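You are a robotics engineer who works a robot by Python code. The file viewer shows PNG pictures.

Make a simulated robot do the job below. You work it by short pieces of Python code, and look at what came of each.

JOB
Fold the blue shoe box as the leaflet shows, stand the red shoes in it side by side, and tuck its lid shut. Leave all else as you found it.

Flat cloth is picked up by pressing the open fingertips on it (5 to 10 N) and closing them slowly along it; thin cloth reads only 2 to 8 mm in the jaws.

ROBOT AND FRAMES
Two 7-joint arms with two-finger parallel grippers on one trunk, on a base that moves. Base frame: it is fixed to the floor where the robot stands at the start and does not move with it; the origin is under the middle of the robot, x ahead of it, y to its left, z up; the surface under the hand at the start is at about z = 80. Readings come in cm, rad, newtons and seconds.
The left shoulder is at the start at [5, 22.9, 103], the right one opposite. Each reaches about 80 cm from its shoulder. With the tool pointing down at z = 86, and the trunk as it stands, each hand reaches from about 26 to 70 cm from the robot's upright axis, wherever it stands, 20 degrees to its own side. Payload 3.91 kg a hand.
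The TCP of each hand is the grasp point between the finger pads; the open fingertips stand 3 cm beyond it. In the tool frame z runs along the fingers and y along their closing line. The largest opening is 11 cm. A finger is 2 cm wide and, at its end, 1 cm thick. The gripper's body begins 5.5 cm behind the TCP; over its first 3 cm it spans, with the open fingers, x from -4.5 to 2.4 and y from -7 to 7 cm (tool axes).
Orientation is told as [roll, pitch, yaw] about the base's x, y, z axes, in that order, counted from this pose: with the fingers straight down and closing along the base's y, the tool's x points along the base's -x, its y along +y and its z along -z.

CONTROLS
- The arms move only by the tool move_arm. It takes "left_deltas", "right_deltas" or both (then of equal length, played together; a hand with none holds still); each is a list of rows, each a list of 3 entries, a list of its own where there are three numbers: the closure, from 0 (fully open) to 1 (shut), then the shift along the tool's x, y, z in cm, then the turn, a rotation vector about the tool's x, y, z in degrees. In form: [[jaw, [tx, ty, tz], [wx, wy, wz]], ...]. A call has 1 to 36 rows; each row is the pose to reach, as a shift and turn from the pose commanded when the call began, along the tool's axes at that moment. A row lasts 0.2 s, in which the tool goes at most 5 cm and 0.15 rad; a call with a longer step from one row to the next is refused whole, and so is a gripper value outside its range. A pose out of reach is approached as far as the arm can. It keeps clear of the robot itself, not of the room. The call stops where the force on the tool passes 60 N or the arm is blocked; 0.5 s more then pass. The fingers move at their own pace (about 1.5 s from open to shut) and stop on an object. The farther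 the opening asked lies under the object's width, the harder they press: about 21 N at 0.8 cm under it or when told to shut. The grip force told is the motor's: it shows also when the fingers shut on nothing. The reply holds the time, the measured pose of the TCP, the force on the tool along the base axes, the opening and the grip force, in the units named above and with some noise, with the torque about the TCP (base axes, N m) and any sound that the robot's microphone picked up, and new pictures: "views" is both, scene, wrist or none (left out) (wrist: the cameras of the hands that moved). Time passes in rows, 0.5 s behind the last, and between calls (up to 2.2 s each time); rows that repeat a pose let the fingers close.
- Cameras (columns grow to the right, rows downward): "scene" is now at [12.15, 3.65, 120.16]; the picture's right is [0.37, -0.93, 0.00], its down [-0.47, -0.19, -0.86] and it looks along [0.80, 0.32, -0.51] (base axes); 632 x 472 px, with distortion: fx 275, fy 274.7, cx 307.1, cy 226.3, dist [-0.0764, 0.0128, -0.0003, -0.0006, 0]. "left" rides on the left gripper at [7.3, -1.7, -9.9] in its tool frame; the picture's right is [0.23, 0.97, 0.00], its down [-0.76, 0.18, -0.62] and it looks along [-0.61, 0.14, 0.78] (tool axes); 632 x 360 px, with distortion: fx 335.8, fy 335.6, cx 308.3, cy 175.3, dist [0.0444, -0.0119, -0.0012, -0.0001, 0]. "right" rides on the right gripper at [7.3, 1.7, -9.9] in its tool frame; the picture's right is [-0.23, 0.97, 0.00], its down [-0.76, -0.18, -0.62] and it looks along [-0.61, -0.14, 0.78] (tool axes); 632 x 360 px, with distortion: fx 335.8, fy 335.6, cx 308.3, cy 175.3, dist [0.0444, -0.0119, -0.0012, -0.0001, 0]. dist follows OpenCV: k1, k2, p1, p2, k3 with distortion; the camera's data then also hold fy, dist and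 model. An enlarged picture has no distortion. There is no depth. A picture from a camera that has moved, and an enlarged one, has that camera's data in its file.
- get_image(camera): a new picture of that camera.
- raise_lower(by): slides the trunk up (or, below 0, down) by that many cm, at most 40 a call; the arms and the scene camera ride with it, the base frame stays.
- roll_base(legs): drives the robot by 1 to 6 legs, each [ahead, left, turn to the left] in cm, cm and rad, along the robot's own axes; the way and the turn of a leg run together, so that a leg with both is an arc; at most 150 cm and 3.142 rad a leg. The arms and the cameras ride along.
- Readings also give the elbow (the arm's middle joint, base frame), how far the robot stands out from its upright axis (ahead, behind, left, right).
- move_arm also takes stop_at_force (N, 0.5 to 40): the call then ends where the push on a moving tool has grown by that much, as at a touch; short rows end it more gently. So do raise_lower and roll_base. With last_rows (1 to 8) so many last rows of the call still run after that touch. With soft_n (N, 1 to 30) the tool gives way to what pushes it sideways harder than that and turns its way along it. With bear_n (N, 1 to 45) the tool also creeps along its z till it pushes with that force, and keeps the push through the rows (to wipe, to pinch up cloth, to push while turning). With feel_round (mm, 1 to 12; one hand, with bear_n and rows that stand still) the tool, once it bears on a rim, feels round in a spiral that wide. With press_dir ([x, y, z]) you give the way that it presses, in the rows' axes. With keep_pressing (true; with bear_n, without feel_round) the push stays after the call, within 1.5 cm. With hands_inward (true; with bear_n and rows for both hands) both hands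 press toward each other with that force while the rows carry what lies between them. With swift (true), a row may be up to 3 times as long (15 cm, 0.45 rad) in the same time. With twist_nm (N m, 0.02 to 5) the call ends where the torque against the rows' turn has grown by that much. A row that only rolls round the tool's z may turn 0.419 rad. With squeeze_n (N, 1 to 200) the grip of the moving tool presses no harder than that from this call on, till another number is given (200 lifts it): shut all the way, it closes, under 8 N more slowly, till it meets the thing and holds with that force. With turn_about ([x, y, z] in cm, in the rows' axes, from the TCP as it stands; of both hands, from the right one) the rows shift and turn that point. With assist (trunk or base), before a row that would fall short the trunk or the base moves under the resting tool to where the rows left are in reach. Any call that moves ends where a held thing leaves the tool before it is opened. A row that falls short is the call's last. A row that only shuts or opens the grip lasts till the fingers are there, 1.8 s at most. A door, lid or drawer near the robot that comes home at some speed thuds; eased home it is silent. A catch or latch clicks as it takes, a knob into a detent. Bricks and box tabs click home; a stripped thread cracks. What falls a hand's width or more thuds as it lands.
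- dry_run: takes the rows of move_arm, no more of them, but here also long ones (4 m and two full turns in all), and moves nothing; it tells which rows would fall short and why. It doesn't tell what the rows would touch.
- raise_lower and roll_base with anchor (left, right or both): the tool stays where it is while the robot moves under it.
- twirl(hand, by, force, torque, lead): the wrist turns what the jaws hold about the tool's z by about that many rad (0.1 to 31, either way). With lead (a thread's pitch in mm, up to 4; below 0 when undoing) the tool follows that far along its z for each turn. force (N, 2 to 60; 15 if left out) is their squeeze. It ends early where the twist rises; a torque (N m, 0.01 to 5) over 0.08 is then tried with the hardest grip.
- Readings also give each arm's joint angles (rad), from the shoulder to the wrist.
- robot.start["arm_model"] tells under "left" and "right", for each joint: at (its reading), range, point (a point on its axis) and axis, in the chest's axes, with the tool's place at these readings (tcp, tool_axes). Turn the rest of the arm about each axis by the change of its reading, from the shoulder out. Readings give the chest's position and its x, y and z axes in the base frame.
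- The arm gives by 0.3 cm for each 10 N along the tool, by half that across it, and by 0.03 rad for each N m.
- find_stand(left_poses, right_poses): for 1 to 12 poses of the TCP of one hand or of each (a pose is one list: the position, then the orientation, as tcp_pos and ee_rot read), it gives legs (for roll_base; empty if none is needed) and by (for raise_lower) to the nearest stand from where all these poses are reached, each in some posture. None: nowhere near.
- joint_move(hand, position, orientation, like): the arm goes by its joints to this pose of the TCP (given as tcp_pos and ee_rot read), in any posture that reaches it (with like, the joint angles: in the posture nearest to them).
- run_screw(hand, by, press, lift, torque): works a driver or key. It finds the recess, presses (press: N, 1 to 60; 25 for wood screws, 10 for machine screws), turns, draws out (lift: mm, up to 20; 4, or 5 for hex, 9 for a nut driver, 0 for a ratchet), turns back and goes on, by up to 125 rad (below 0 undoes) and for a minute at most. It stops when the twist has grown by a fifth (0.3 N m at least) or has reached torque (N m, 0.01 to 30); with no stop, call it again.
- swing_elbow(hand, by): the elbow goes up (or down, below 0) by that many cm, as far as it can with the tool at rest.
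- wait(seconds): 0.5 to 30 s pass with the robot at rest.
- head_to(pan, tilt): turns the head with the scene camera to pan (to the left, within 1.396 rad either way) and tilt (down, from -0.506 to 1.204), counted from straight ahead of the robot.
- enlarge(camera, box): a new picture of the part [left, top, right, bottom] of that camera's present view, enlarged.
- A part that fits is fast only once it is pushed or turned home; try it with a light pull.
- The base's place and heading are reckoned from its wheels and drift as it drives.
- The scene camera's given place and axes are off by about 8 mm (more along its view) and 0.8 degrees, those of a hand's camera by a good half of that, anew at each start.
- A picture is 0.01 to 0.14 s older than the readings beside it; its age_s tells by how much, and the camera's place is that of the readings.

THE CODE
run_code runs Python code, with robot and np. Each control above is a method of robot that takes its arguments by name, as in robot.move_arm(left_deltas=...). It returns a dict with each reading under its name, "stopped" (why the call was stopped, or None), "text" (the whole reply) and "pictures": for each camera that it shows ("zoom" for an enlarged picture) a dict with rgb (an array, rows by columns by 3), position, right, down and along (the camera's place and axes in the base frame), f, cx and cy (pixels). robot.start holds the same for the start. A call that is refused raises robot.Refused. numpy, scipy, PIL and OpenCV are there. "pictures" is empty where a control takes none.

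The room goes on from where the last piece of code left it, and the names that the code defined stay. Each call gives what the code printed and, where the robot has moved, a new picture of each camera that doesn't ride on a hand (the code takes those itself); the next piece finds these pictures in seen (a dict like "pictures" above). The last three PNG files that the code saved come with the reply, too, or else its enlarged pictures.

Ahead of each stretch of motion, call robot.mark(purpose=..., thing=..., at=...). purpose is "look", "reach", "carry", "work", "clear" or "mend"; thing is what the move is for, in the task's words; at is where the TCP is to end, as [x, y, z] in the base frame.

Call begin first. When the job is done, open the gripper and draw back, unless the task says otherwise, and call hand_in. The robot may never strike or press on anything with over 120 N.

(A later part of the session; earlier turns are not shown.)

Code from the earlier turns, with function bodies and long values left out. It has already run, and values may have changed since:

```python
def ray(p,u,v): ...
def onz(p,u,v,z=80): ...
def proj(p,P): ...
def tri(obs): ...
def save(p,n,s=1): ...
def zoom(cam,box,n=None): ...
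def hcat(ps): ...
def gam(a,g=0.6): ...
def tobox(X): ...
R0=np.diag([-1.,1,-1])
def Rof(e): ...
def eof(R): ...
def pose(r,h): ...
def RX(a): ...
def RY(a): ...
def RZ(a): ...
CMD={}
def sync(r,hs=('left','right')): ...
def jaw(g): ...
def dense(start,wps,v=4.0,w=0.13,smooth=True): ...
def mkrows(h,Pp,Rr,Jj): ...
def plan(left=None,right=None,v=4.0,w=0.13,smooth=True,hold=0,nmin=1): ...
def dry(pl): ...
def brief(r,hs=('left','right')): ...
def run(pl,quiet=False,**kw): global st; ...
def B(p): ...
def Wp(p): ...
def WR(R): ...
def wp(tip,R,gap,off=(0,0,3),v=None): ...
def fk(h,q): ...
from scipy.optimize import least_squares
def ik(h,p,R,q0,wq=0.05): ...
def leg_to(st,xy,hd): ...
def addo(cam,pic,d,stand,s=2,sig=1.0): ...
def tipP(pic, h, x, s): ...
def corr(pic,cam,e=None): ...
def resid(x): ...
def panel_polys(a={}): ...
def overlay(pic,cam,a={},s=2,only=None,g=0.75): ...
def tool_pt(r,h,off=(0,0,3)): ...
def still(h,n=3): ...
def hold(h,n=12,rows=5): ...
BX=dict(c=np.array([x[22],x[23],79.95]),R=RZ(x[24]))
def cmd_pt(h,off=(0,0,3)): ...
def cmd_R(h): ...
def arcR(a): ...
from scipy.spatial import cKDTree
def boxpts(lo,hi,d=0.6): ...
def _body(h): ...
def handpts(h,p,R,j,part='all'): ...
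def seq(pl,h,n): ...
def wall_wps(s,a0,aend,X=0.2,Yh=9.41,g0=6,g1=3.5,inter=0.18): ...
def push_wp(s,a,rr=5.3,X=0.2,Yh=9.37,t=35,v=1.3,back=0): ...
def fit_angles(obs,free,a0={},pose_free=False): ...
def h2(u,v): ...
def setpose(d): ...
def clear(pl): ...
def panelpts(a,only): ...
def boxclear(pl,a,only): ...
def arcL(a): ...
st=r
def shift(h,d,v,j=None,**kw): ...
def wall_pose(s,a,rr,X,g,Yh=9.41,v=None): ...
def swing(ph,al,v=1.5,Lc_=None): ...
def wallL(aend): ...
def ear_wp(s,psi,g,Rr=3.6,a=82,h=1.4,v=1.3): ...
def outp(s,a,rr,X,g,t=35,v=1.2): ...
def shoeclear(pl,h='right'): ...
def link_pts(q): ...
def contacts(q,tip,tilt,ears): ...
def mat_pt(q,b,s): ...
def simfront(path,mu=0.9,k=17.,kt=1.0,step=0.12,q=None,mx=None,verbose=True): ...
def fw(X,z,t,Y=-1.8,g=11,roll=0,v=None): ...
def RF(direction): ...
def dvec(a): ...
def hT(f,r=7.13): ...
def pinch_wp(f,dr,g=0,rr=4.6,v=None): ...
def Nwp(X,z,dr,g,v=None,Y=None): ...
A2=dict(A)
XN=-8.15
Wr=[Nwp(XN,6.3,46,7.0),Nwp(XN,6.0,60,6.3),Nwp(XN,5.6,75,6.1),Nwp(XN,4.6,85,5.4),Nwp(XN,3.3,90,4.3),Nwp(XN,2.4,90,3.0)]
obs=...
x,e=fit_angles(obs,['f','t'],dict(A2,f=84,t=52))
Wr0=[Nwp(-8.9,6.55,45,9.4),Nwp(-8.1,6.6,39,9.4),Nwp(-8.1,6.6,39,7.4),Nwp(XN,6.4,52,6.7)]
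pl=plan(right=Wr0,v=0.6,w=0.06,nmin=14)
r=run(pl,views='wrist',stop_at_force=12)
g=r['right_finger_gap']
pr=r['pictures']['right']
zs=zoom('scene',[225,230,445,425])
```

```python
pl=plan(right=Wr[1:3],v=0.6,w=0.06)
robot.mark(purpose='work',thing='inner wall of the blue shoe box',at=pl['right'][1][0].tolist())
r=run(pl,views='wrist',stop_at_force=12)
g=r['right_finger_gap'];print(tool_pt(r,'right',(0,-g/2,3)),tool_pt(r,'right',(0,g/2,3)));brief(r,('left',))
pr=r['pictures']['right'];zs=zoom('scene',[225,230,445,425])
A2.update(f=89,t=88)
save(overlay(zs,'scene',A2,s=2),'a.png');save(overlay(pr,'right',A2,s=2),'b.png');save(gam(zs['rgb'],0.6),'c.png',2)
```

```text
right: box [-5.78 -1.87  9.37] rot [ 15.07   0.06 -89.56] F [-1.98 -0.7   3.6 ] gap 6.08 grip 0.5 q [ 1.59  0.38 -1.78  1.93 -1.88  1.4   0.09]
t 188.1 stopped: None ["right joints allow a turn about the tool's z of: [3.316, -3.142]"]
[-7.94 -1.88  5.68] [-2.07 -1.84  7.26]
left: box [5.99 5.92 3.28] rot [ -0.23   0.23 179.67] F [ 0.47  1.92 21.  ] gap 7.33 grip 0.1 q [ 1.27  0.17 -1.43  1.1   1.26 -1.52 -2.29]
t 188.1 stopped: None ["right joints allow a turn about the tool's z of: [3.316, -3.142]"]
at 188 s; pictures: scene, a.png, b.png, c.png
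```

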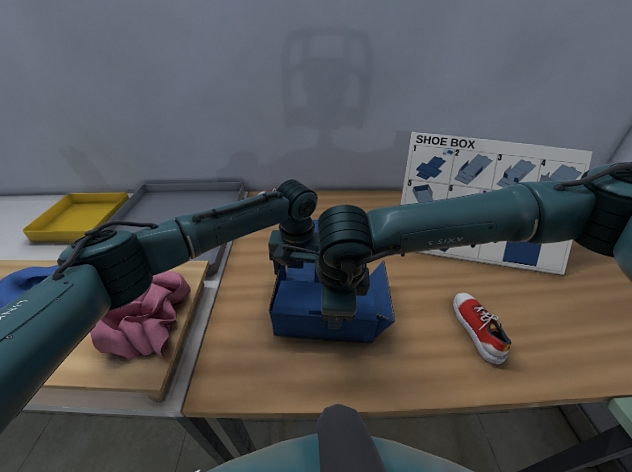

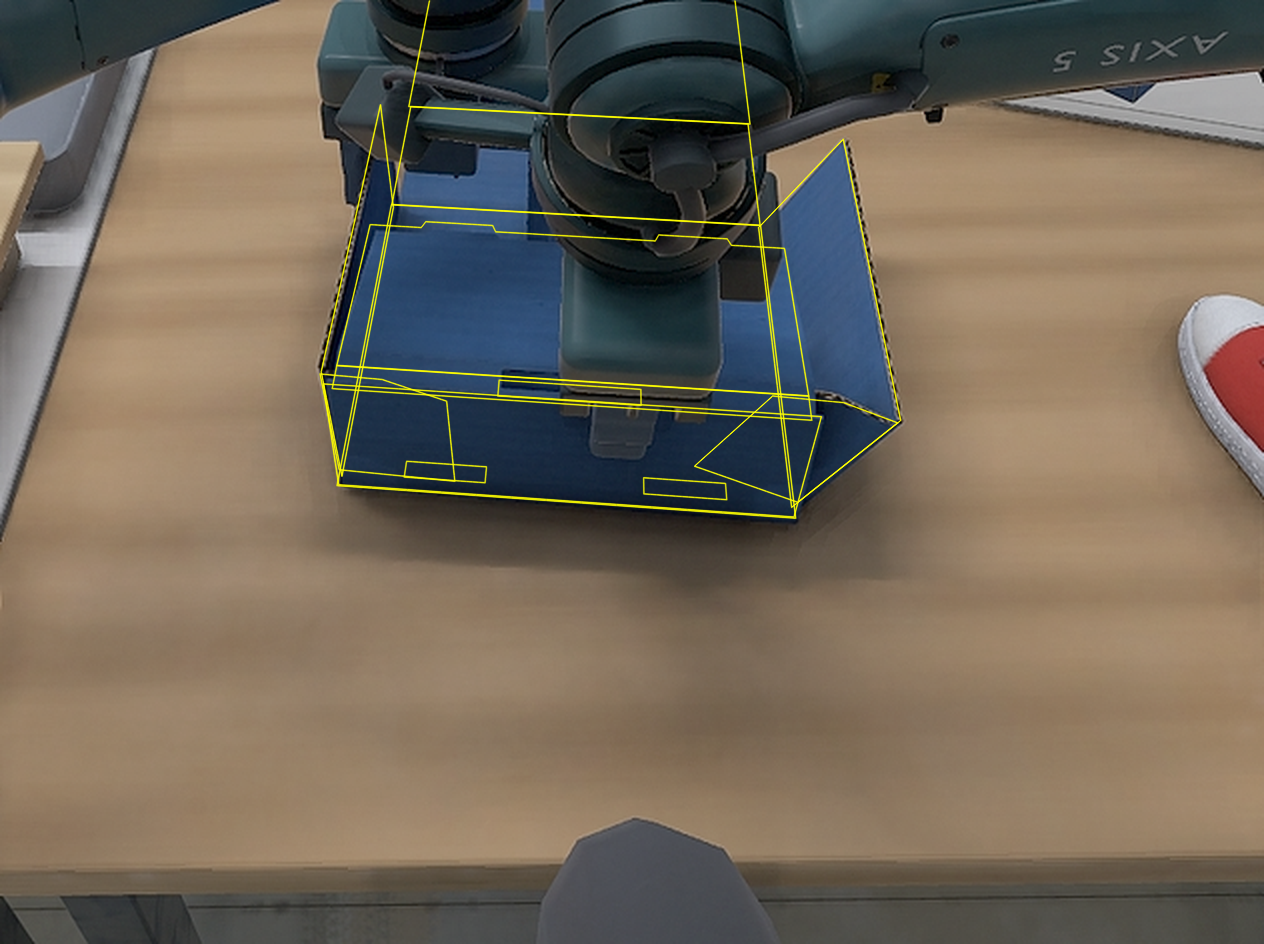

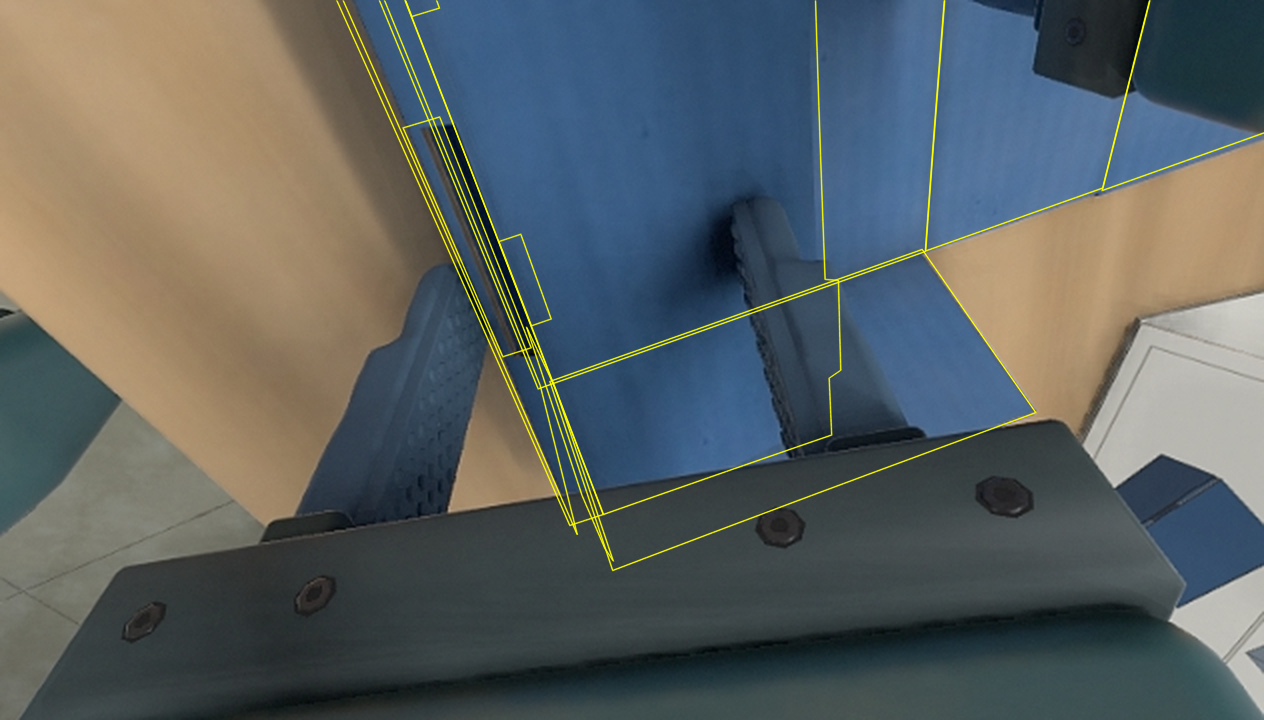

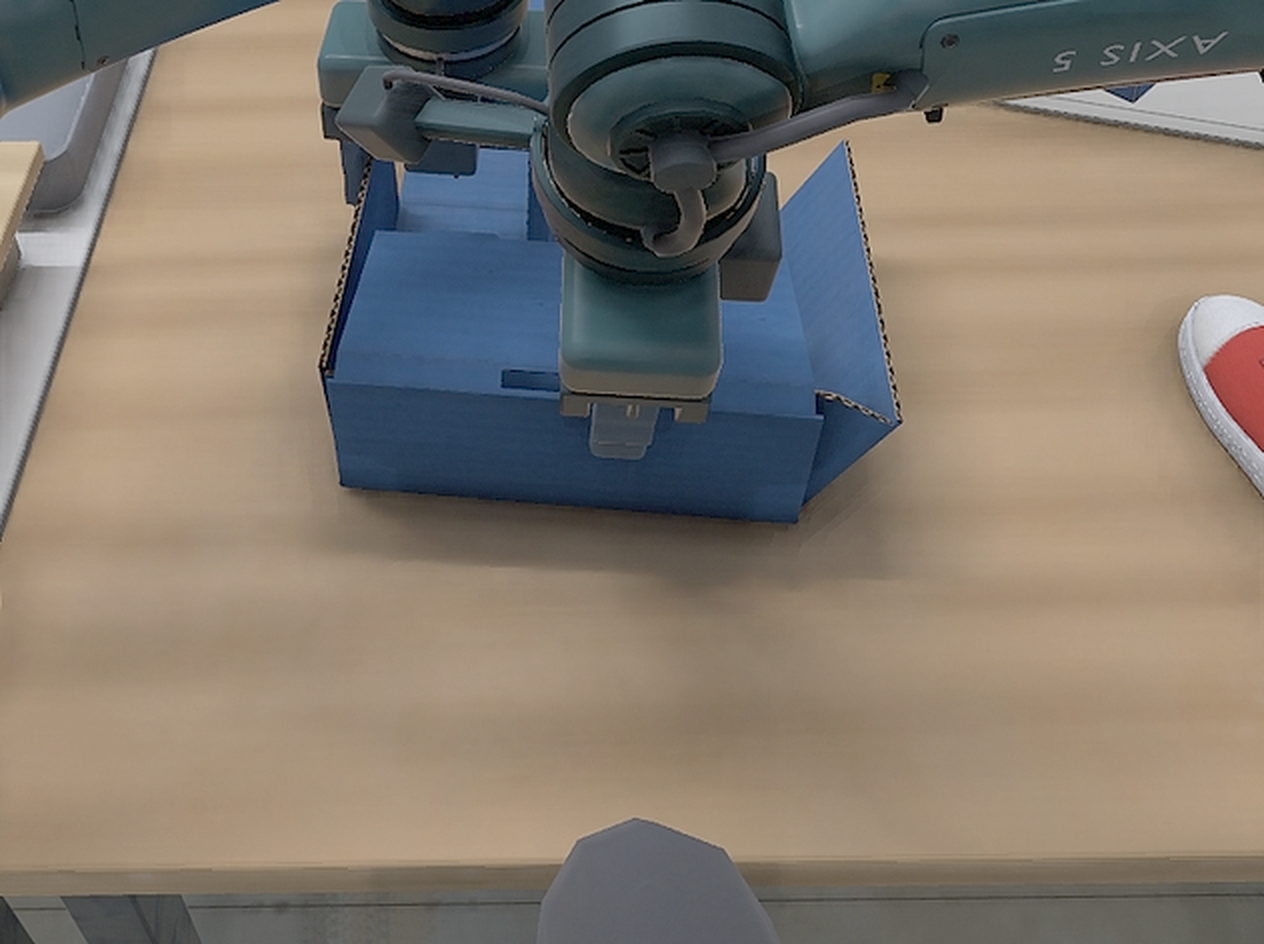

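```python
z0=zoom('scene',[350,295,405,345]);save(gam(z0['rgb'],0.6),'a.png',1.5)
CMD['right'][0]=CMD['right'][0]+BX['R']@np.array([0.15,0,0])
pl=plan(right=Wr[3:5],v=0.6,w=0.06)
robot.mark(purpose='work',thing='inner wall of the blue shoe box',at=pl['right'][1][0].tolist())
r=run(pl,views='wrist',stop_at_force=12)
g=r['right_finger_gap'];print(tool_pt(r,'right',(0,-g/2,3)),tool_pt(r,'right',(0,g/2,3)));brief(r,('left',))
pr=r['pictures']['right'];zs=zoom('scene',[260,255,410,355])
A2.update(f=89,t=70,i=68)
save(overlay(pr,'right',A2,s=2),'b.png');save(gam(zs['rgb'],0.6),'c.png',2)
```

```text
right: box [-5.99 -1.9   6.65] rot [  0.46  -0.11 -89.96] F [-1.69 -0.3   5.1 ] gap 4.38 grip 3.3 q [ 1.51  0.36 -1.74  1.74 -1.66  1.39 -0.11]
t 189.8 stopped: None ["right joints allow a turn about the tool's z of: [0.698, -2.793]"]
[-8.16 -1.91  3.63] [-3.78 -1.9   3.67]
left: box [5.99 5.92 3.28] rot [ -0.23   0.23 179.67] F [ 1.74  2.19 19.2 ] gap 7.33 grip 0.1 q [ 1.27  0.17 -1.43  1.1   1.26 -1.52 -2.29]
t 189.8 stopped: None ["right joints allow a turn about the tool's z of: [0.698, -2.793]"]
at 190 s; pictures: scene, a.png, b.png, c.png
```

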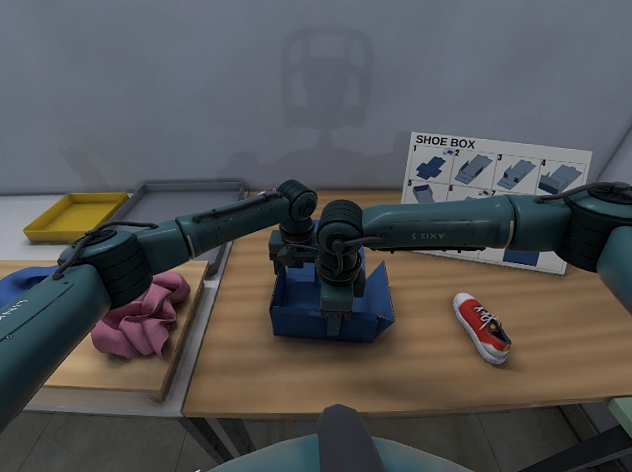

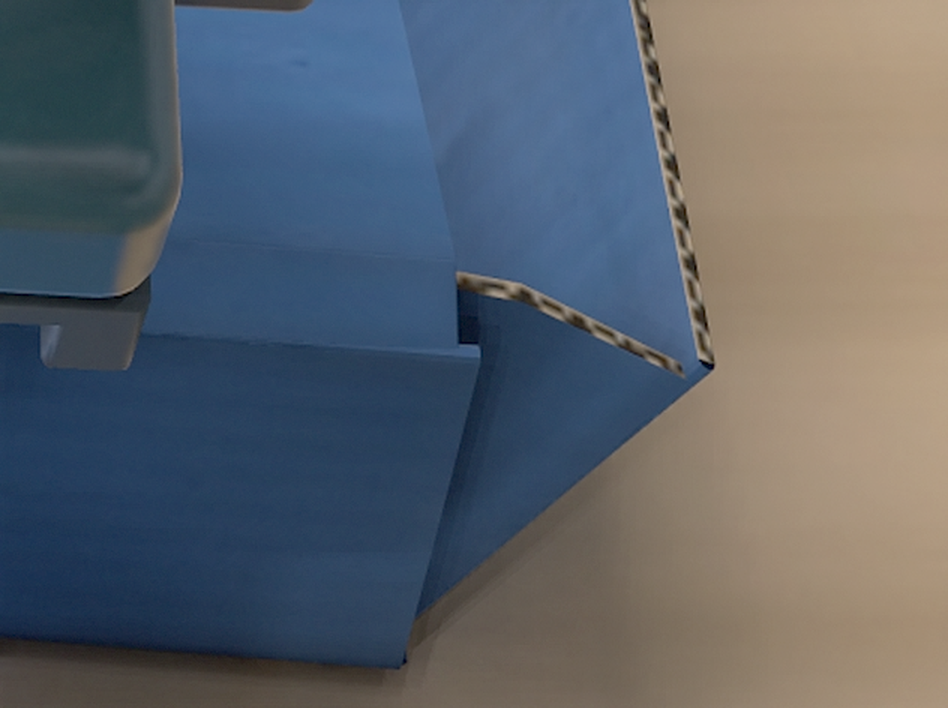

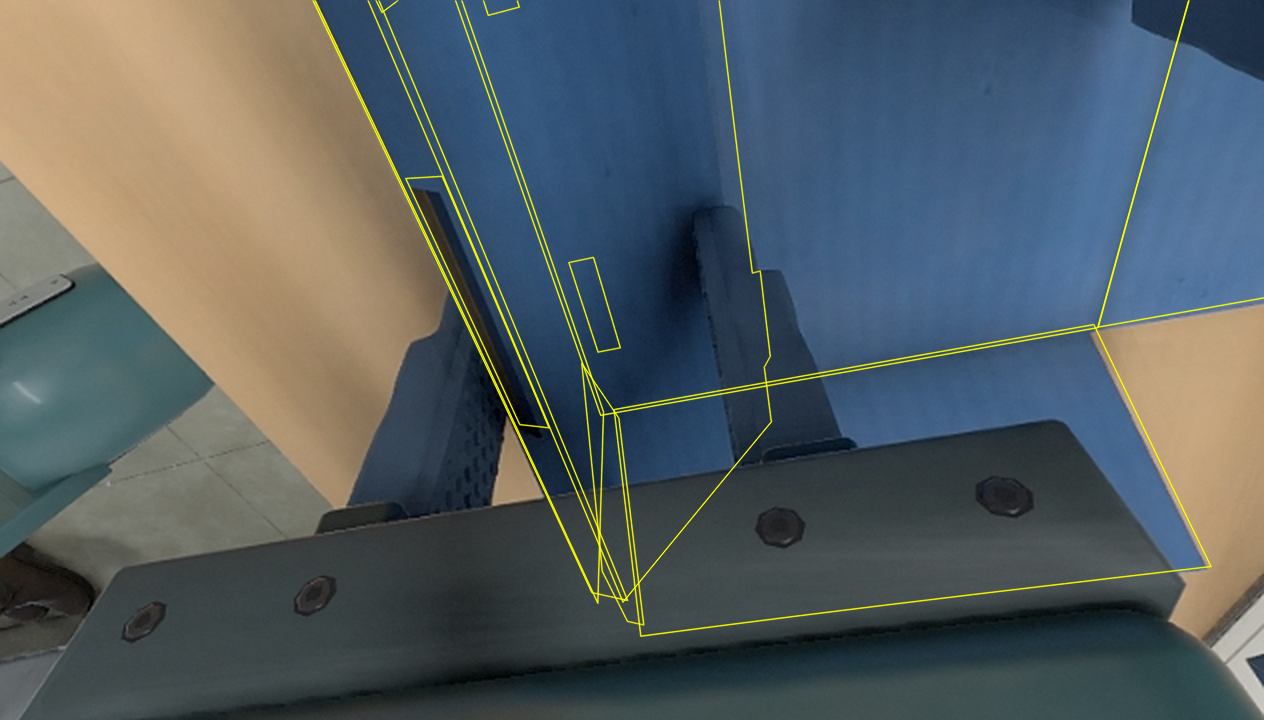

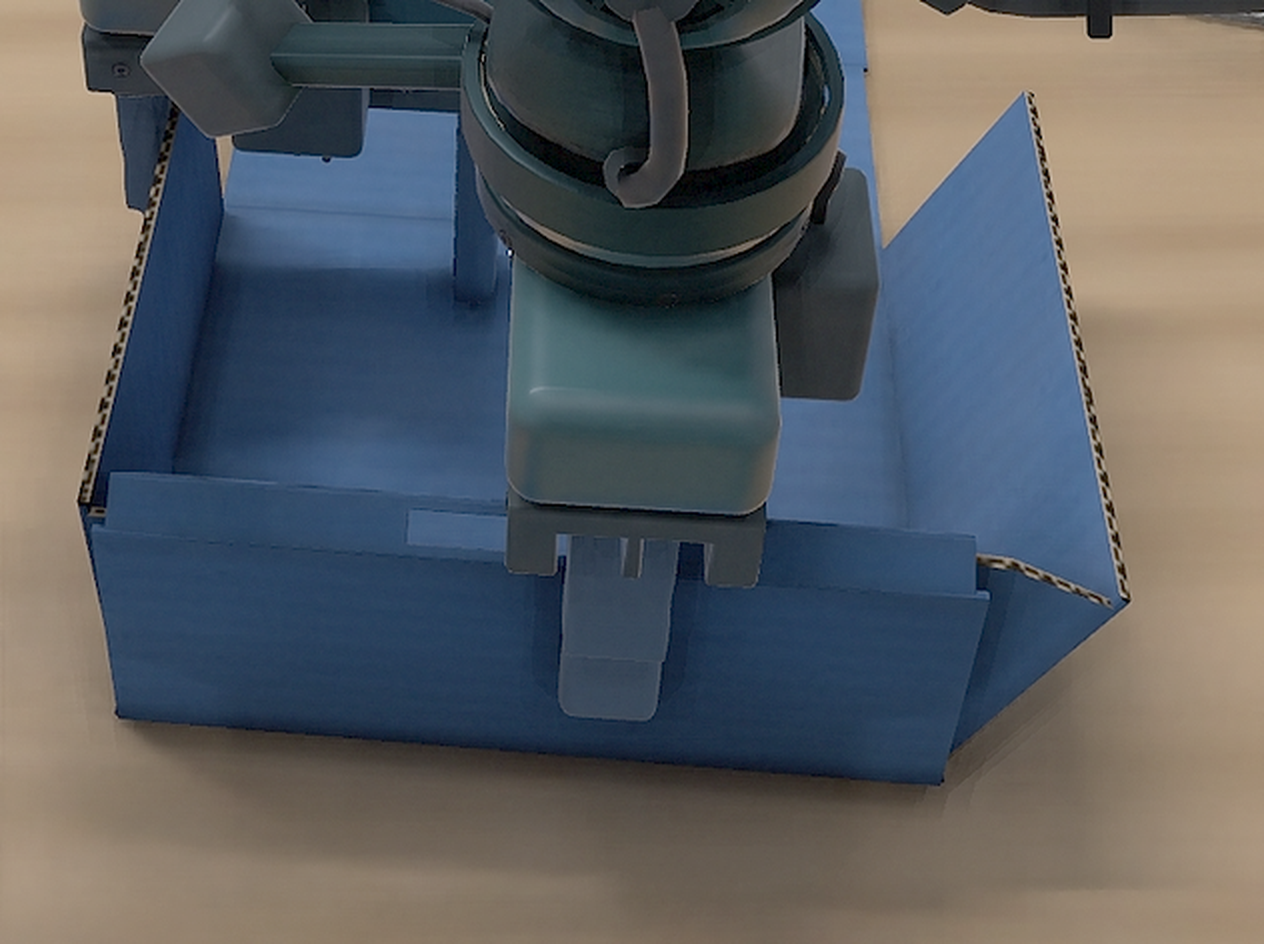

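```python
def Fwp(X,Y,z,yaw,g,v=None): return wp((X,Y,z),RZ(yaw)@R0,g,off=(0,g/2+.45,3),v=v)
print(cmd_pt('right',(0,4.3/2,3)),tool_pt(st,'right',(0,4.38/2,3)))
Wa=[Nwp(XN,2.3,90,2.9)]
pl=plan(right=Wa,v=0.5,w=0.06);dry(pl)
import copy
sv=copy.deepcopy(CMD['right']);CMD['right']=pl['right'][1]
Ws=[Fwp(-4.8,-2.1,2.3,-85,6),Fwp(-4.8,-2.3,2.3,-68,9.5),Fwp(-4.75,-2.4,2.3,-52,11),Fwp(-4.75,-2.4,2.3,-35,11),Fwp(-4.75,-2.4,2.3,-17,11),Fwp(-4.75,-2.4,2.3,0,11)]
pl2=plan(right=Ws,v=0.8,w=0.11);dry(pl2);clear(pl2)
A2.update(f=88,t=66,i=94,sR=64,eR=92)
T=cKDTree(panelpts(A2,['sR','eR','f','sL','eL']))
print([round(T.query(handpts('right',*s,part='fm'))[0].min(),1) for s in seq(pl2,'right',0)])
print([round(T.query(handpts('right',*s,part='body'))[0].min(),1) for s in seq(pl2,'right',0)])
for p_,R_,j_ in seq(pl2,'right',0):
    g=11*(1-j_);print(B(p_+R_@np.array([0,g/2+.45,3])),B(p_+R_@np.array([0,-g/2,3])),round(g,1))
CMD['right']=sv
```

```text
[-3.85 -1.92  3.3 ] [-3.78 -1.9   3.67]
3 rows: every row is in reach
16 rows: every row is in reach
hand-hand [4.8 5.5 6.2 6.9 7.  7.1 7.3 7.4 7.3 7.1 7.  7.  6.9 6.8 6.7 6.7] 
lowest L,R [0.25 2.3 ] left to neighbour 11.6
[np.float64(1.5), np.float64(2.9), np.float64(4.0), np.float64(5.0), np.float64(5.6), np.float64(5.6), np.float64(5.4), np.float64(5.0), np.float64(4.5), np.float64(3.5), np.float64(2.5), np.float64(1.5), np.float64(1.1), np.float64(1.0), np.float64(1.2), np.float64(1.4)]
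[np.float64(3.5), np.float64(3.5), np.float64(3.5), np.float64(3.5), np.float64(3.5), np.float64(3.5), np.float64(3.3), np.float64(3.3), np.float64(3.3), np.float64(3.3), np.float64(3.3), np.float64(3.3), np.float64(3.3), np.float64(3.3), np.float64(3.2), np.float64(3.3)]
[-4.82 -2.04  2.3 ] [-9.58 -2.23  2.3 ] 4.3
[-4.81 -2.1   2.3 ] [-10.97  -2.59   2.3 ] 5.7
[-4.89 -2.08  2.3 ] [-12.2   -3.33   2.3 ] 7.0
[-4.95 -2.23  2.3 ] [-13.26  -4.55   2.3 ] 8.2
[-4.83 -2.31  2.3 ] [-13.98  -5.89   2.3 ] 9.4
[-4.78 -2.34  2.3 ] [-14.07  -7.19   2.3 ] 10.0
[-4.76 -2.41  2.3 ] [-13.95  -8.57   2.3 ] 10.6
[-4.81 -2.42  2.3 ] [-13.57  -9.79   2.3 ] 11.0
[-4.82 -2.43  2.3 ] [-12.73 -10.71   2.3 ] 11.0
[-4.75 -2.41  2.3 ] [-11.72 -11.5    2.3 ] 11.0
[-4.76 -2.4   2.3 ] [-10.69 -12.19   2.3 ] 11.0
[-4.75 -2.4   2.3 ] [ -9.58 -12.78   2.3 ] 11.0
[-4.75 -2.4   2.3 ] [ -8.42 -13.25   2.3 ] 11.0
[-4.76 -2.39  2.3 ] [ -7.24 -13.57   2.3 ] 11.0
[-4.76 -2.39  2.3 ] [ -6.01 -13.78   2.3 ] 11.0
[-4.75 -2.4   2.3 ] [ -4.75 -13.85   2.3 ] 11.0
at 190 s; pictures: scene
```

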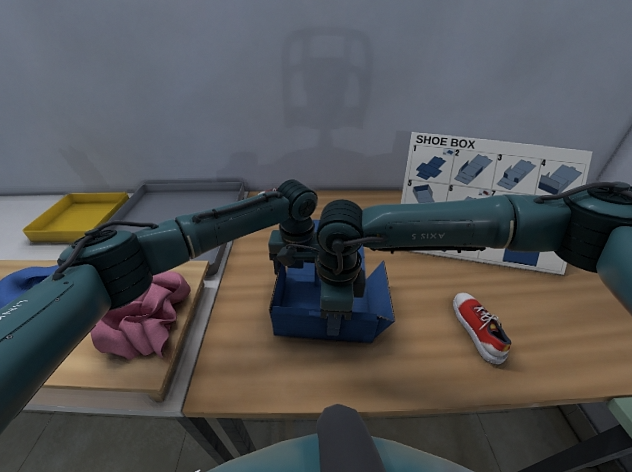

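```python
pl=plan(right=Wa,v=0.45,w=0.06)
robot.mark(purpose='work',thing='inner wall of the blue shoe box',at=pl['right'][1][0].tolist())
r=run(pl,stop_at_force=12)
g=r['right_finger_gap'];print(tool_pt(r,'right',(0,-g/2,3)),tool_pt(r,'right',(0,g/2,3)))
if not r['stopped'] and r['right_gripper_force']<12:
    pl2=plan(right=Ws,v=0.8,w=0.11)
    robot.mark(purpose='reach',thing='right side wall of the blue shoe box',at=pl2['right'][1][0].tolist())
    r=run(pl2,stop_at_force=12,views='wrist')
    g=r['right_finger_gap'];print(tool_pt(r,'right',(0,-g/2,3)),tool_pt(r,'right',(0,g/2+.45,3)));brief(r,('left',))
pr=robot.get_image(camera='right')['pictures']['right'];zs=zoom('scene',[260,255,410,355])
save(overlay(pr,'right',A2,s=2),'b.png');save(gam(zs['rgb'],0.6),'c.png',2)
```

```text
right: box [-6.55 -1.74  5.56] rot [  0.74   0.06 -89.85] F [-0.59 -0.8  10.  ] gap 3.07 grip 5.7 q [ 1.49  0.36 -1.76  1.76 -1.69  1.37 -0.09]
t 191.2 stopped: None ["right joints allow a turn about the tool's z of: [3.142, -2.793]"]
[-8.04 -1.74  2.54] [-4.98 -1.74  2.58]
right: box [-4.45 -8.43  5.37] rot [-0.06 -0.17  0.34] F [ 3.49 -0.84  0.7 ] gap 10.98 grip 0.1 q [ 1.54  0.54 -1.83  1.8  -1.66  1.31 -1.8 ]
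t 196.5 stopped: None ["right joints allow a turn about the tool's z of: [4.712, -1.222]"]
[ -4.41 -13.93   2.38] [-4.48 -2.5   2.36]
left: box [5.95 5.9  3.29] rot [ -0.4    0.29 179.67] F [-0.23 -0.28 20.4 ] gap 7.37 grip 0.0 q [ 1.27  0.17 -1.43  1.1   1.26 -1.52 -2.29]
t 196.5 stopped: None ["right joints allow a turn about the tool's z of: [4.712, -1.222]"]
at 196 s; pictures: scene, b.png, c.png
```

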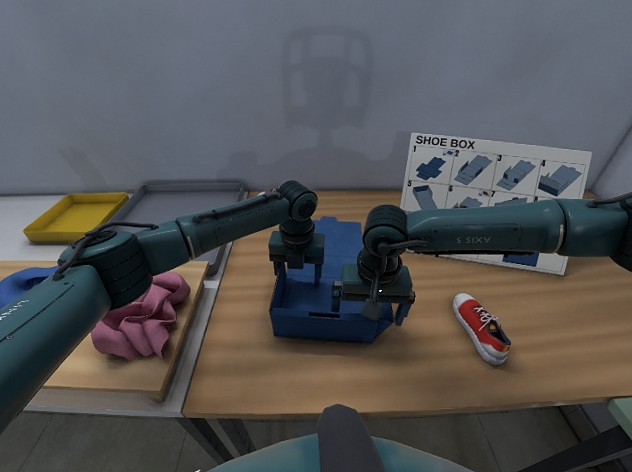

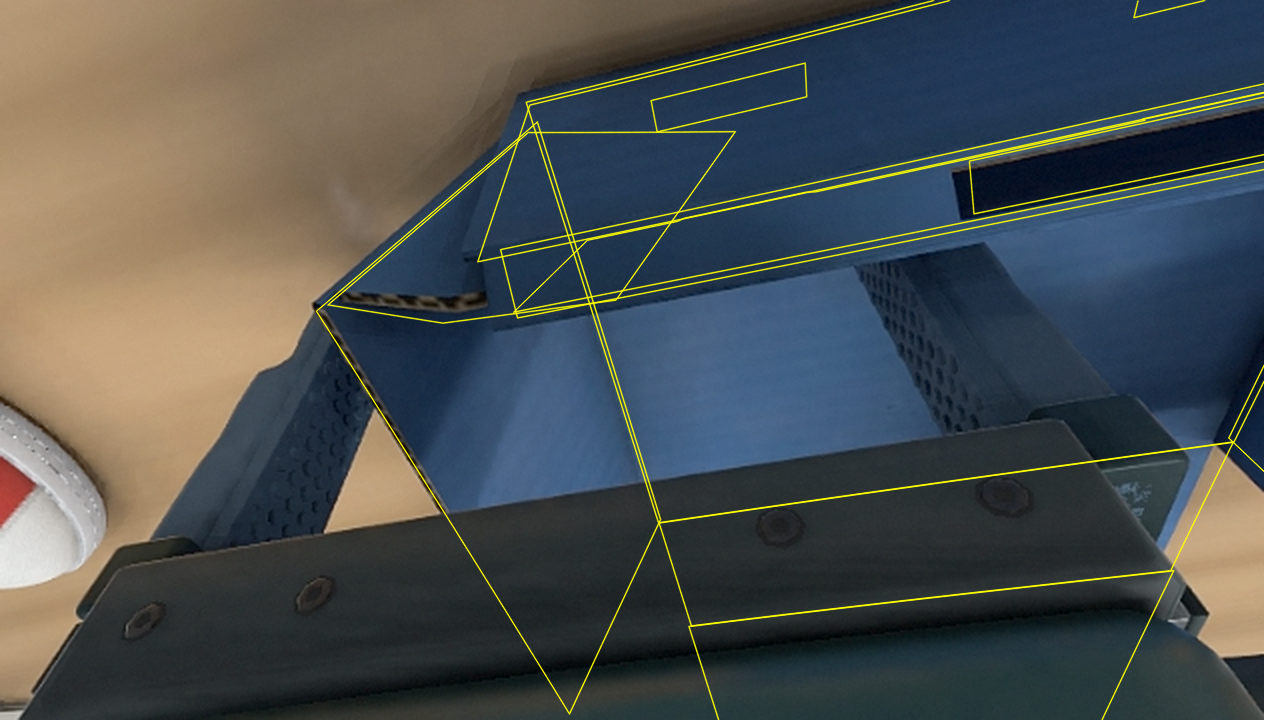

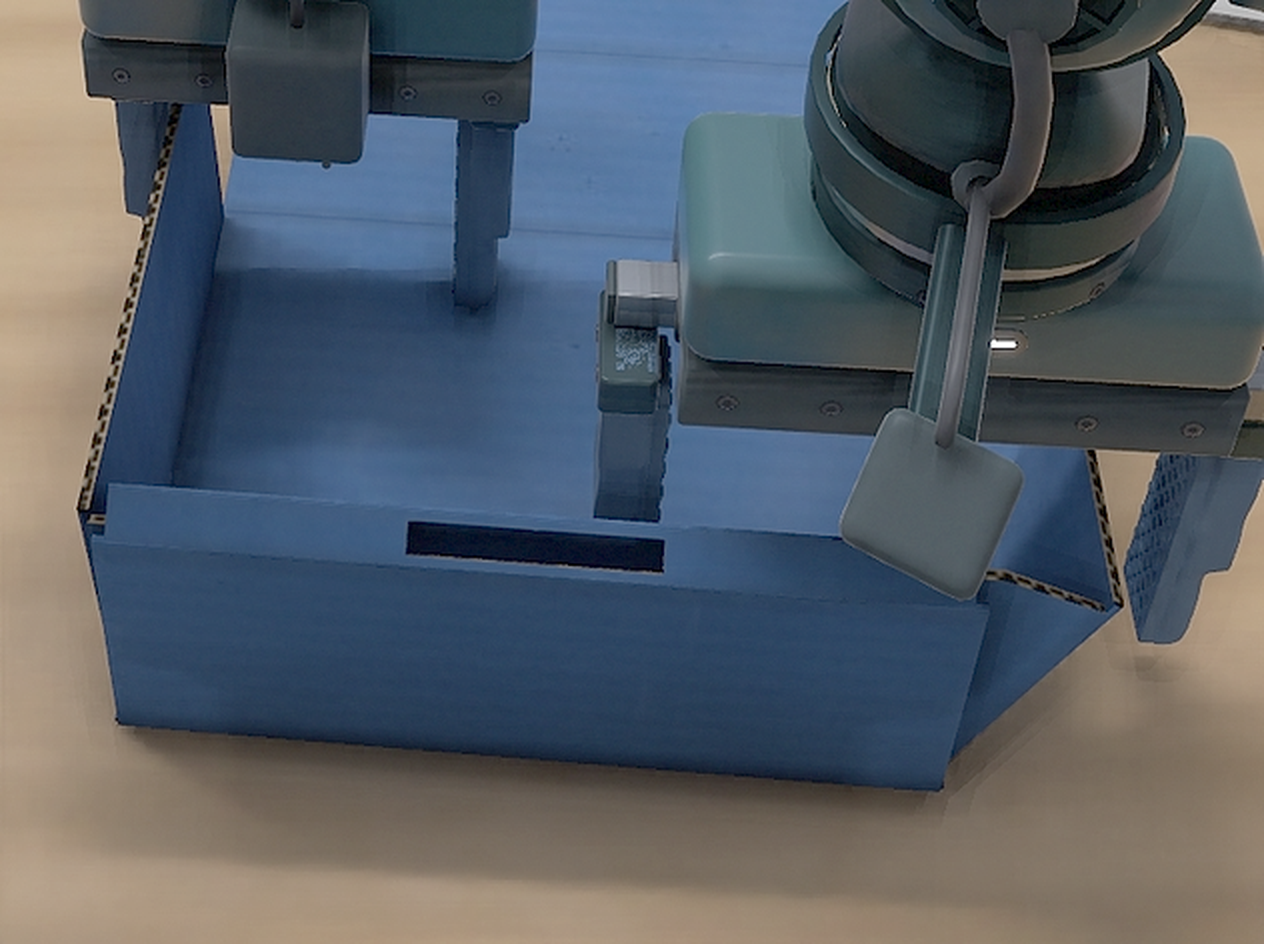

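```python
def fitpts(obs,x0,model):
    def f(x):
        M=model(x);out=[]
        for pic,cam,k,uv in obs: out+=list(proj(corr(pic,cam),Wp(M[k]))[0]-uv)
        return out
    s=least_squares(f,x0);return s.x,np.round(s.fun,1)
def mfront(x):
    d=dvec(x[3]);n=np.array([-np.sin(np.radians(x[3])),0,-np.cos(np.radians(x[3]))])*.125;h=np.array([-7.87,0,.125])+n
    M=dict(bl=h+[0,9.4,0],br=h+[0,-9.4,0],tl=h+7.13*d+[0,9.4,0],tr=h+7.13*d+[0,-9.4,0])
    return {k:RZ(x[2])@v+[x[0],x[1],0] for k,v in M.items()}
obs=[(zs,'scene','bl',h2(117,723)),(zs,'scene','br',h2(942,790)),(zs,'scene','tl',h2(92,535)),(zs,'scene','tr',h2(988,605)),(pr,'right','br',h2(518,93)),(pr,'right','tr',h2(464,255))]
print(fitpts(obs,[0,0,0,88],mfront));print(fitpts(obs[:4],[0,0,0,88],mfront))
pl_=robot.get_image(camera='left')['pictures']['left'];save(overlay(pl_,'left',A2,s=2),'c.png')
```

```text
(array([ 0.03, -0.25, -0.79, 89.85]), array([ 0.8, -0.7, -0.4,  0.4,  0.3,  1. ,  1.3,  1. ,  0.6, -0.7,  1.2,  0.9]))
(array([ 0.01, -0.21, -0.71, 90.33]), array([ 0.3, -0.2, -0.9,  0.4, -0. ,  0.3,  0.6, -0.3]))
at 196 s; pictures: c.png
```

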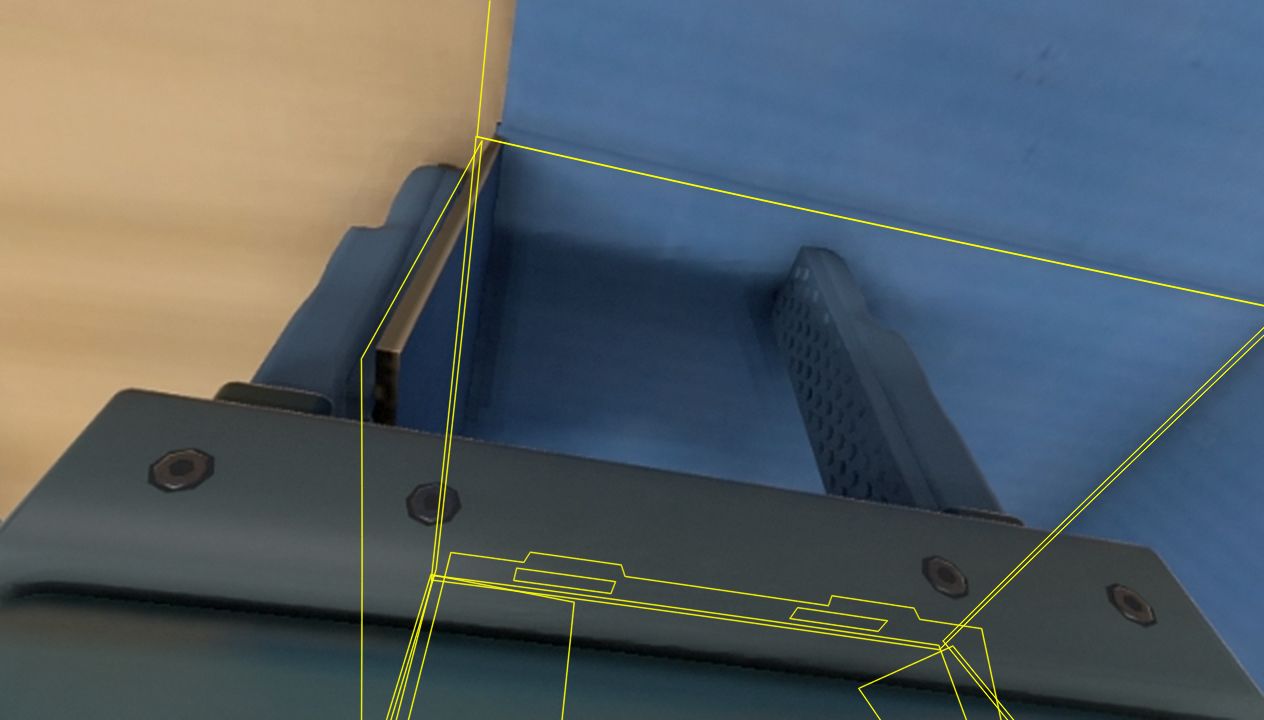

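```python
setpose([0.02,-0.23,-0.75])
sync(st,('right',));CMD['right'][0]=CMD['right'][0]+BX['R']@np.array([-0.08,0,0])
F0=cmd_pt('right',(0,5.95,3));print(F0)
gE=F0[1]-.45+9.6;print(gE)
pl=plan(right=[Fwp(F0[0],F0[1],F0[2],0,gE)],v=0.25,w=0.06)
robot.mark(purpose='work',thing='right side wall of the blue shoe box',at=pl['right'][1][0].tolist())
r=run(pl,stop_at_force=15,views='wrist')
g=r['right_finger_gap'];print(tool_pt(r,'right',(0,-g/2,3)),tool_pt(r,'right',(0,g/2+.45,3)));brief(r,('left',))
pr=r['pictures']['right'];zs=zoom('scene',[260,255,410,355])
A2.update(f=90,t=85,i=85,sR=89,eR=90)
save(overlay(pr,'right',A2,s=2),'b.png');save(gam(zs['rgb'],0.6),'c.png',2)
```

```text
box at [68.19  9.61 79.95] -17.415847414701485
[-4.55 -2.31  2.36]
6.835442140213164
right: box [-4.69 -7.79  5.24] rot [-0.4  -0.46 -0.46] F [ 0.62 -2.32  2.1 ] gap 8.36 grip 1.2 q [ 1.56  0.52 -1.85  1.8  -1.66  1.3  -1.75]
t 198.2 stopped: stopped in row 6 (right hand): the force on the tool changed by as much as was asked; the commanded pose now lies on the row's line, as far along as the tool got ["right joints allow a turn about the tool's z of: [4.712, -1.222]", "stopped in row 6 (right hand): the force on the tool changed by as much as was asked; the commanded pose now lies on the row's line, as far along as the tool got"]
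[ -4.7  -11.99   2.27] [-4.63 -3.18  2.21]
left: box [5.78 6.37 3.32] rot [  -0.57    0.11 -179.86] F [-0.28  3.58 21.3 ] gap 7.31 grip 0.0 q [ 1.27  0.17 -1.43  1.1   1.26 -1.52 -2.3 ]
t 198.2 stopped: stopped in row 6 (right hand): the force on the tool changed by as much as was asked; the commanded pose now lies on the row's line, as far along as the tool got ["right joints allow a turn about the tool's z of: [4.712, -1.222]", "stopped in row 6 (right hand): the force on the tool changed by as much as was asked; the commanded pose now lies on the row's line, as far along as the tool got"]
at 198 s; pictures: scene, b.png, c.png
```

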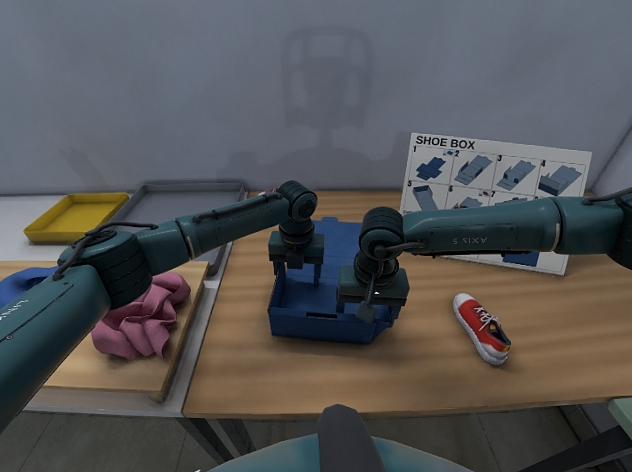

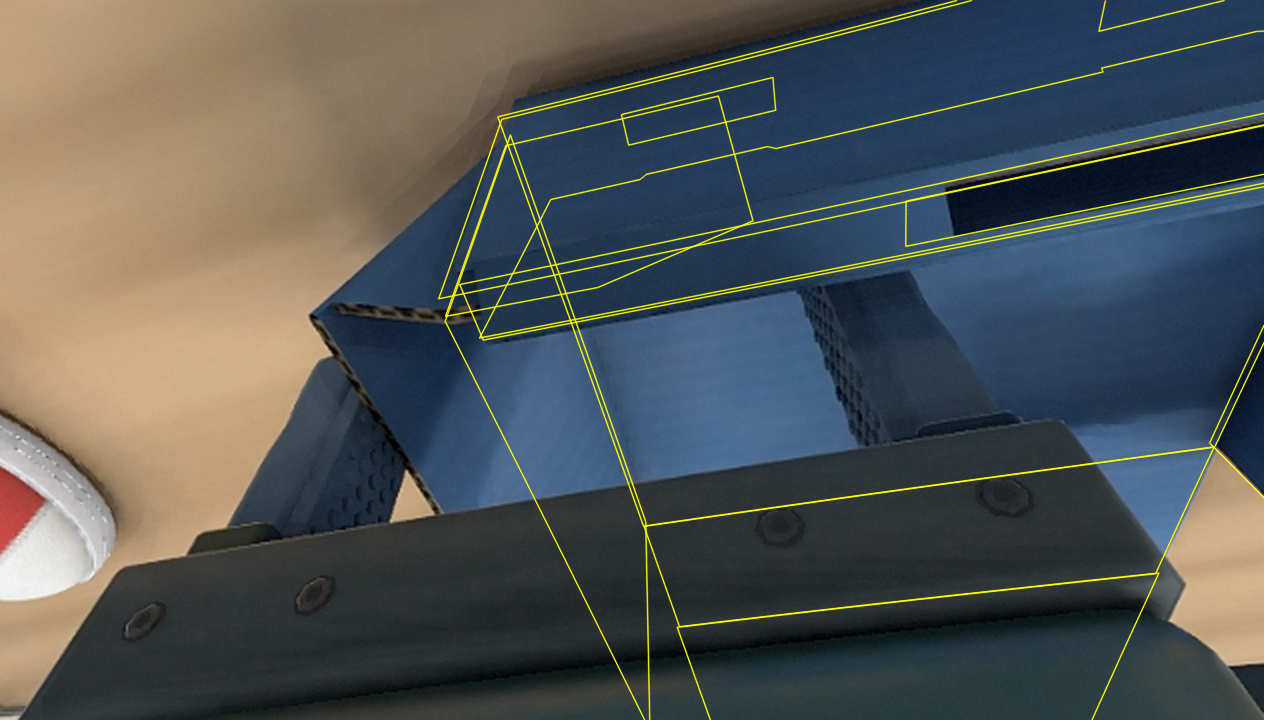

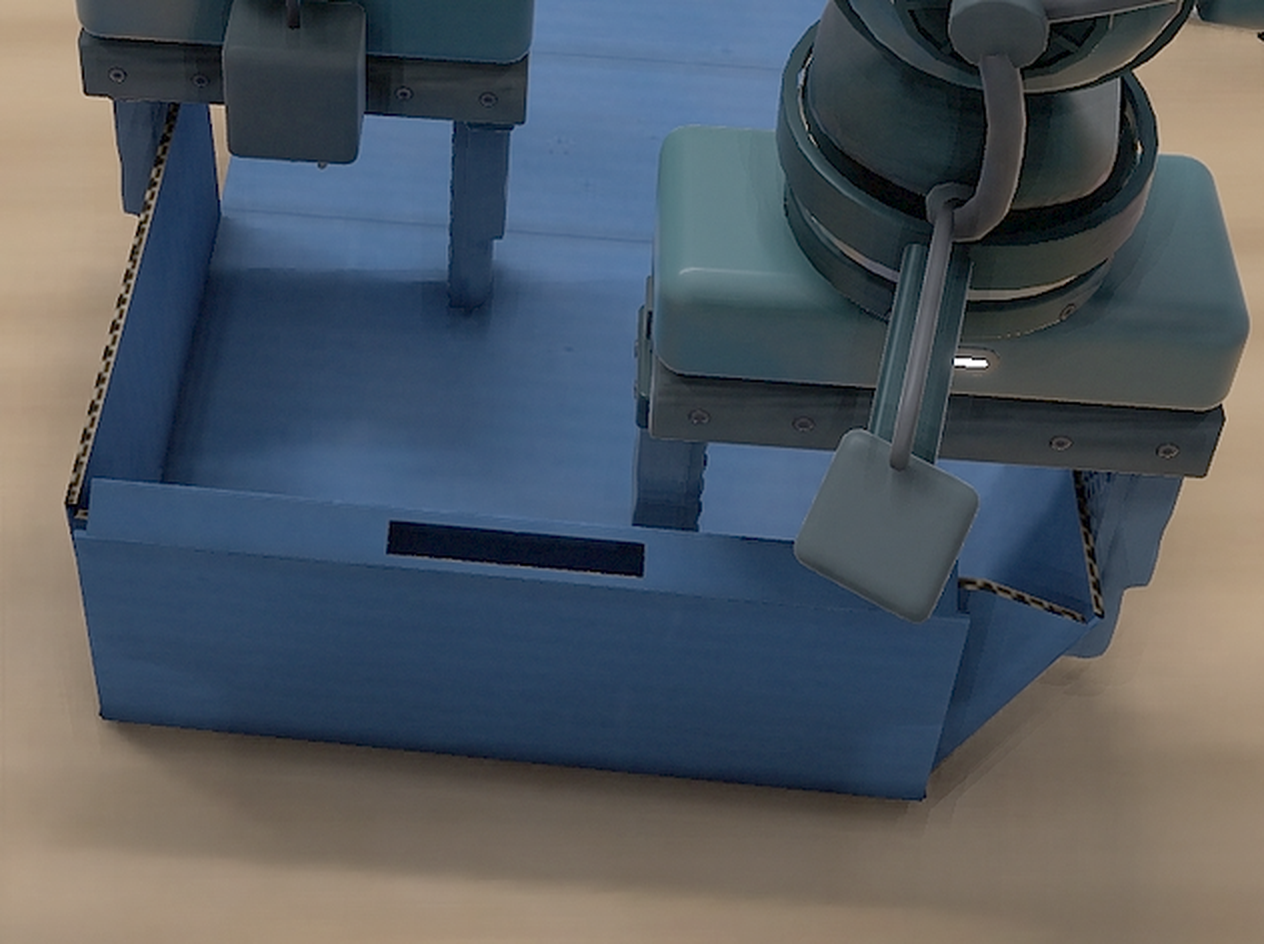

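```python
obs=[(zs,'scene','bl',h2(100,717)),(zs,'scene','br',h2(924,799)),(zs,'scene','tl',h2(73,531)),(zs,'scene','tr',h2(968,616)),(pr,'right','br',h2(516,98)),(pr,'right','tr',h2(459,264))]
x,e=fitpts(obs,[0,0,0,88],mfront);print(x,e)
setpose([x[0],x[1],x[2]])
A2.update(f=x[3],t=68,i=99,sR=64,eR=90)
save(overlay(pr,'right',A2,s=2),'b.png');save(overlay(zs,'scene',A2,s=2),'a.png')
z0=zoom('right',[140,100,300,190]);save(gam(z0['rgb'],0.5),'c.png',2)
brief(st)
g=st['right_finger_gap'];print(tool_pt(st,'right',(0,-g/2,3)),tool_pt(st,'right',(0,g/2+.45,3)))
```

```text
[-0.04  0.34 -0.97 89.66] [ 0.  -0.6 -1.6 -0.7 -0.4  0.5  0.3 -0.5 -0.4 -1.2 -1.   0.5]
box at [68.25  9.94 79.95] -18.387566518127656
left: box [5.72 6.13 3.32] rot [  -0.57    0.11 -178.89] F [-0.34  3.57 21.3 ] gap 7.31 grip 0.0 q [ 1.27  0.17 -1.43  1.1   1.26 -1.52 -2.3 ]
right: box [-4.51 -8.2   5.24] rot [-0.4  -0.46  0.51] F [ 0.66 -2.31  2.1 ] gap 8.36 grip 1.2 q [ 1.56  0.52 -1.85  1.8  -1.66  1.3  -1.75]
t 198.2 stopped: stopped in row 6 (right hand): the force on the tool changed by as much as was asked; the commanded pose now lies on the row's line, as far along as the tool got ["right joints allow a turn about the tool's z of: [4.712, -1.222]", "stopped in row 6 (right hand): the force on the tool changed by as much as was asked; the commanded pose now lies on the row's line, as far along as the tool got"]
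[ -4.45 -12.4    2.27] [-4.53 -3.59  2.21]
at 198 s; pictures: b.png, a.png, c.png
```

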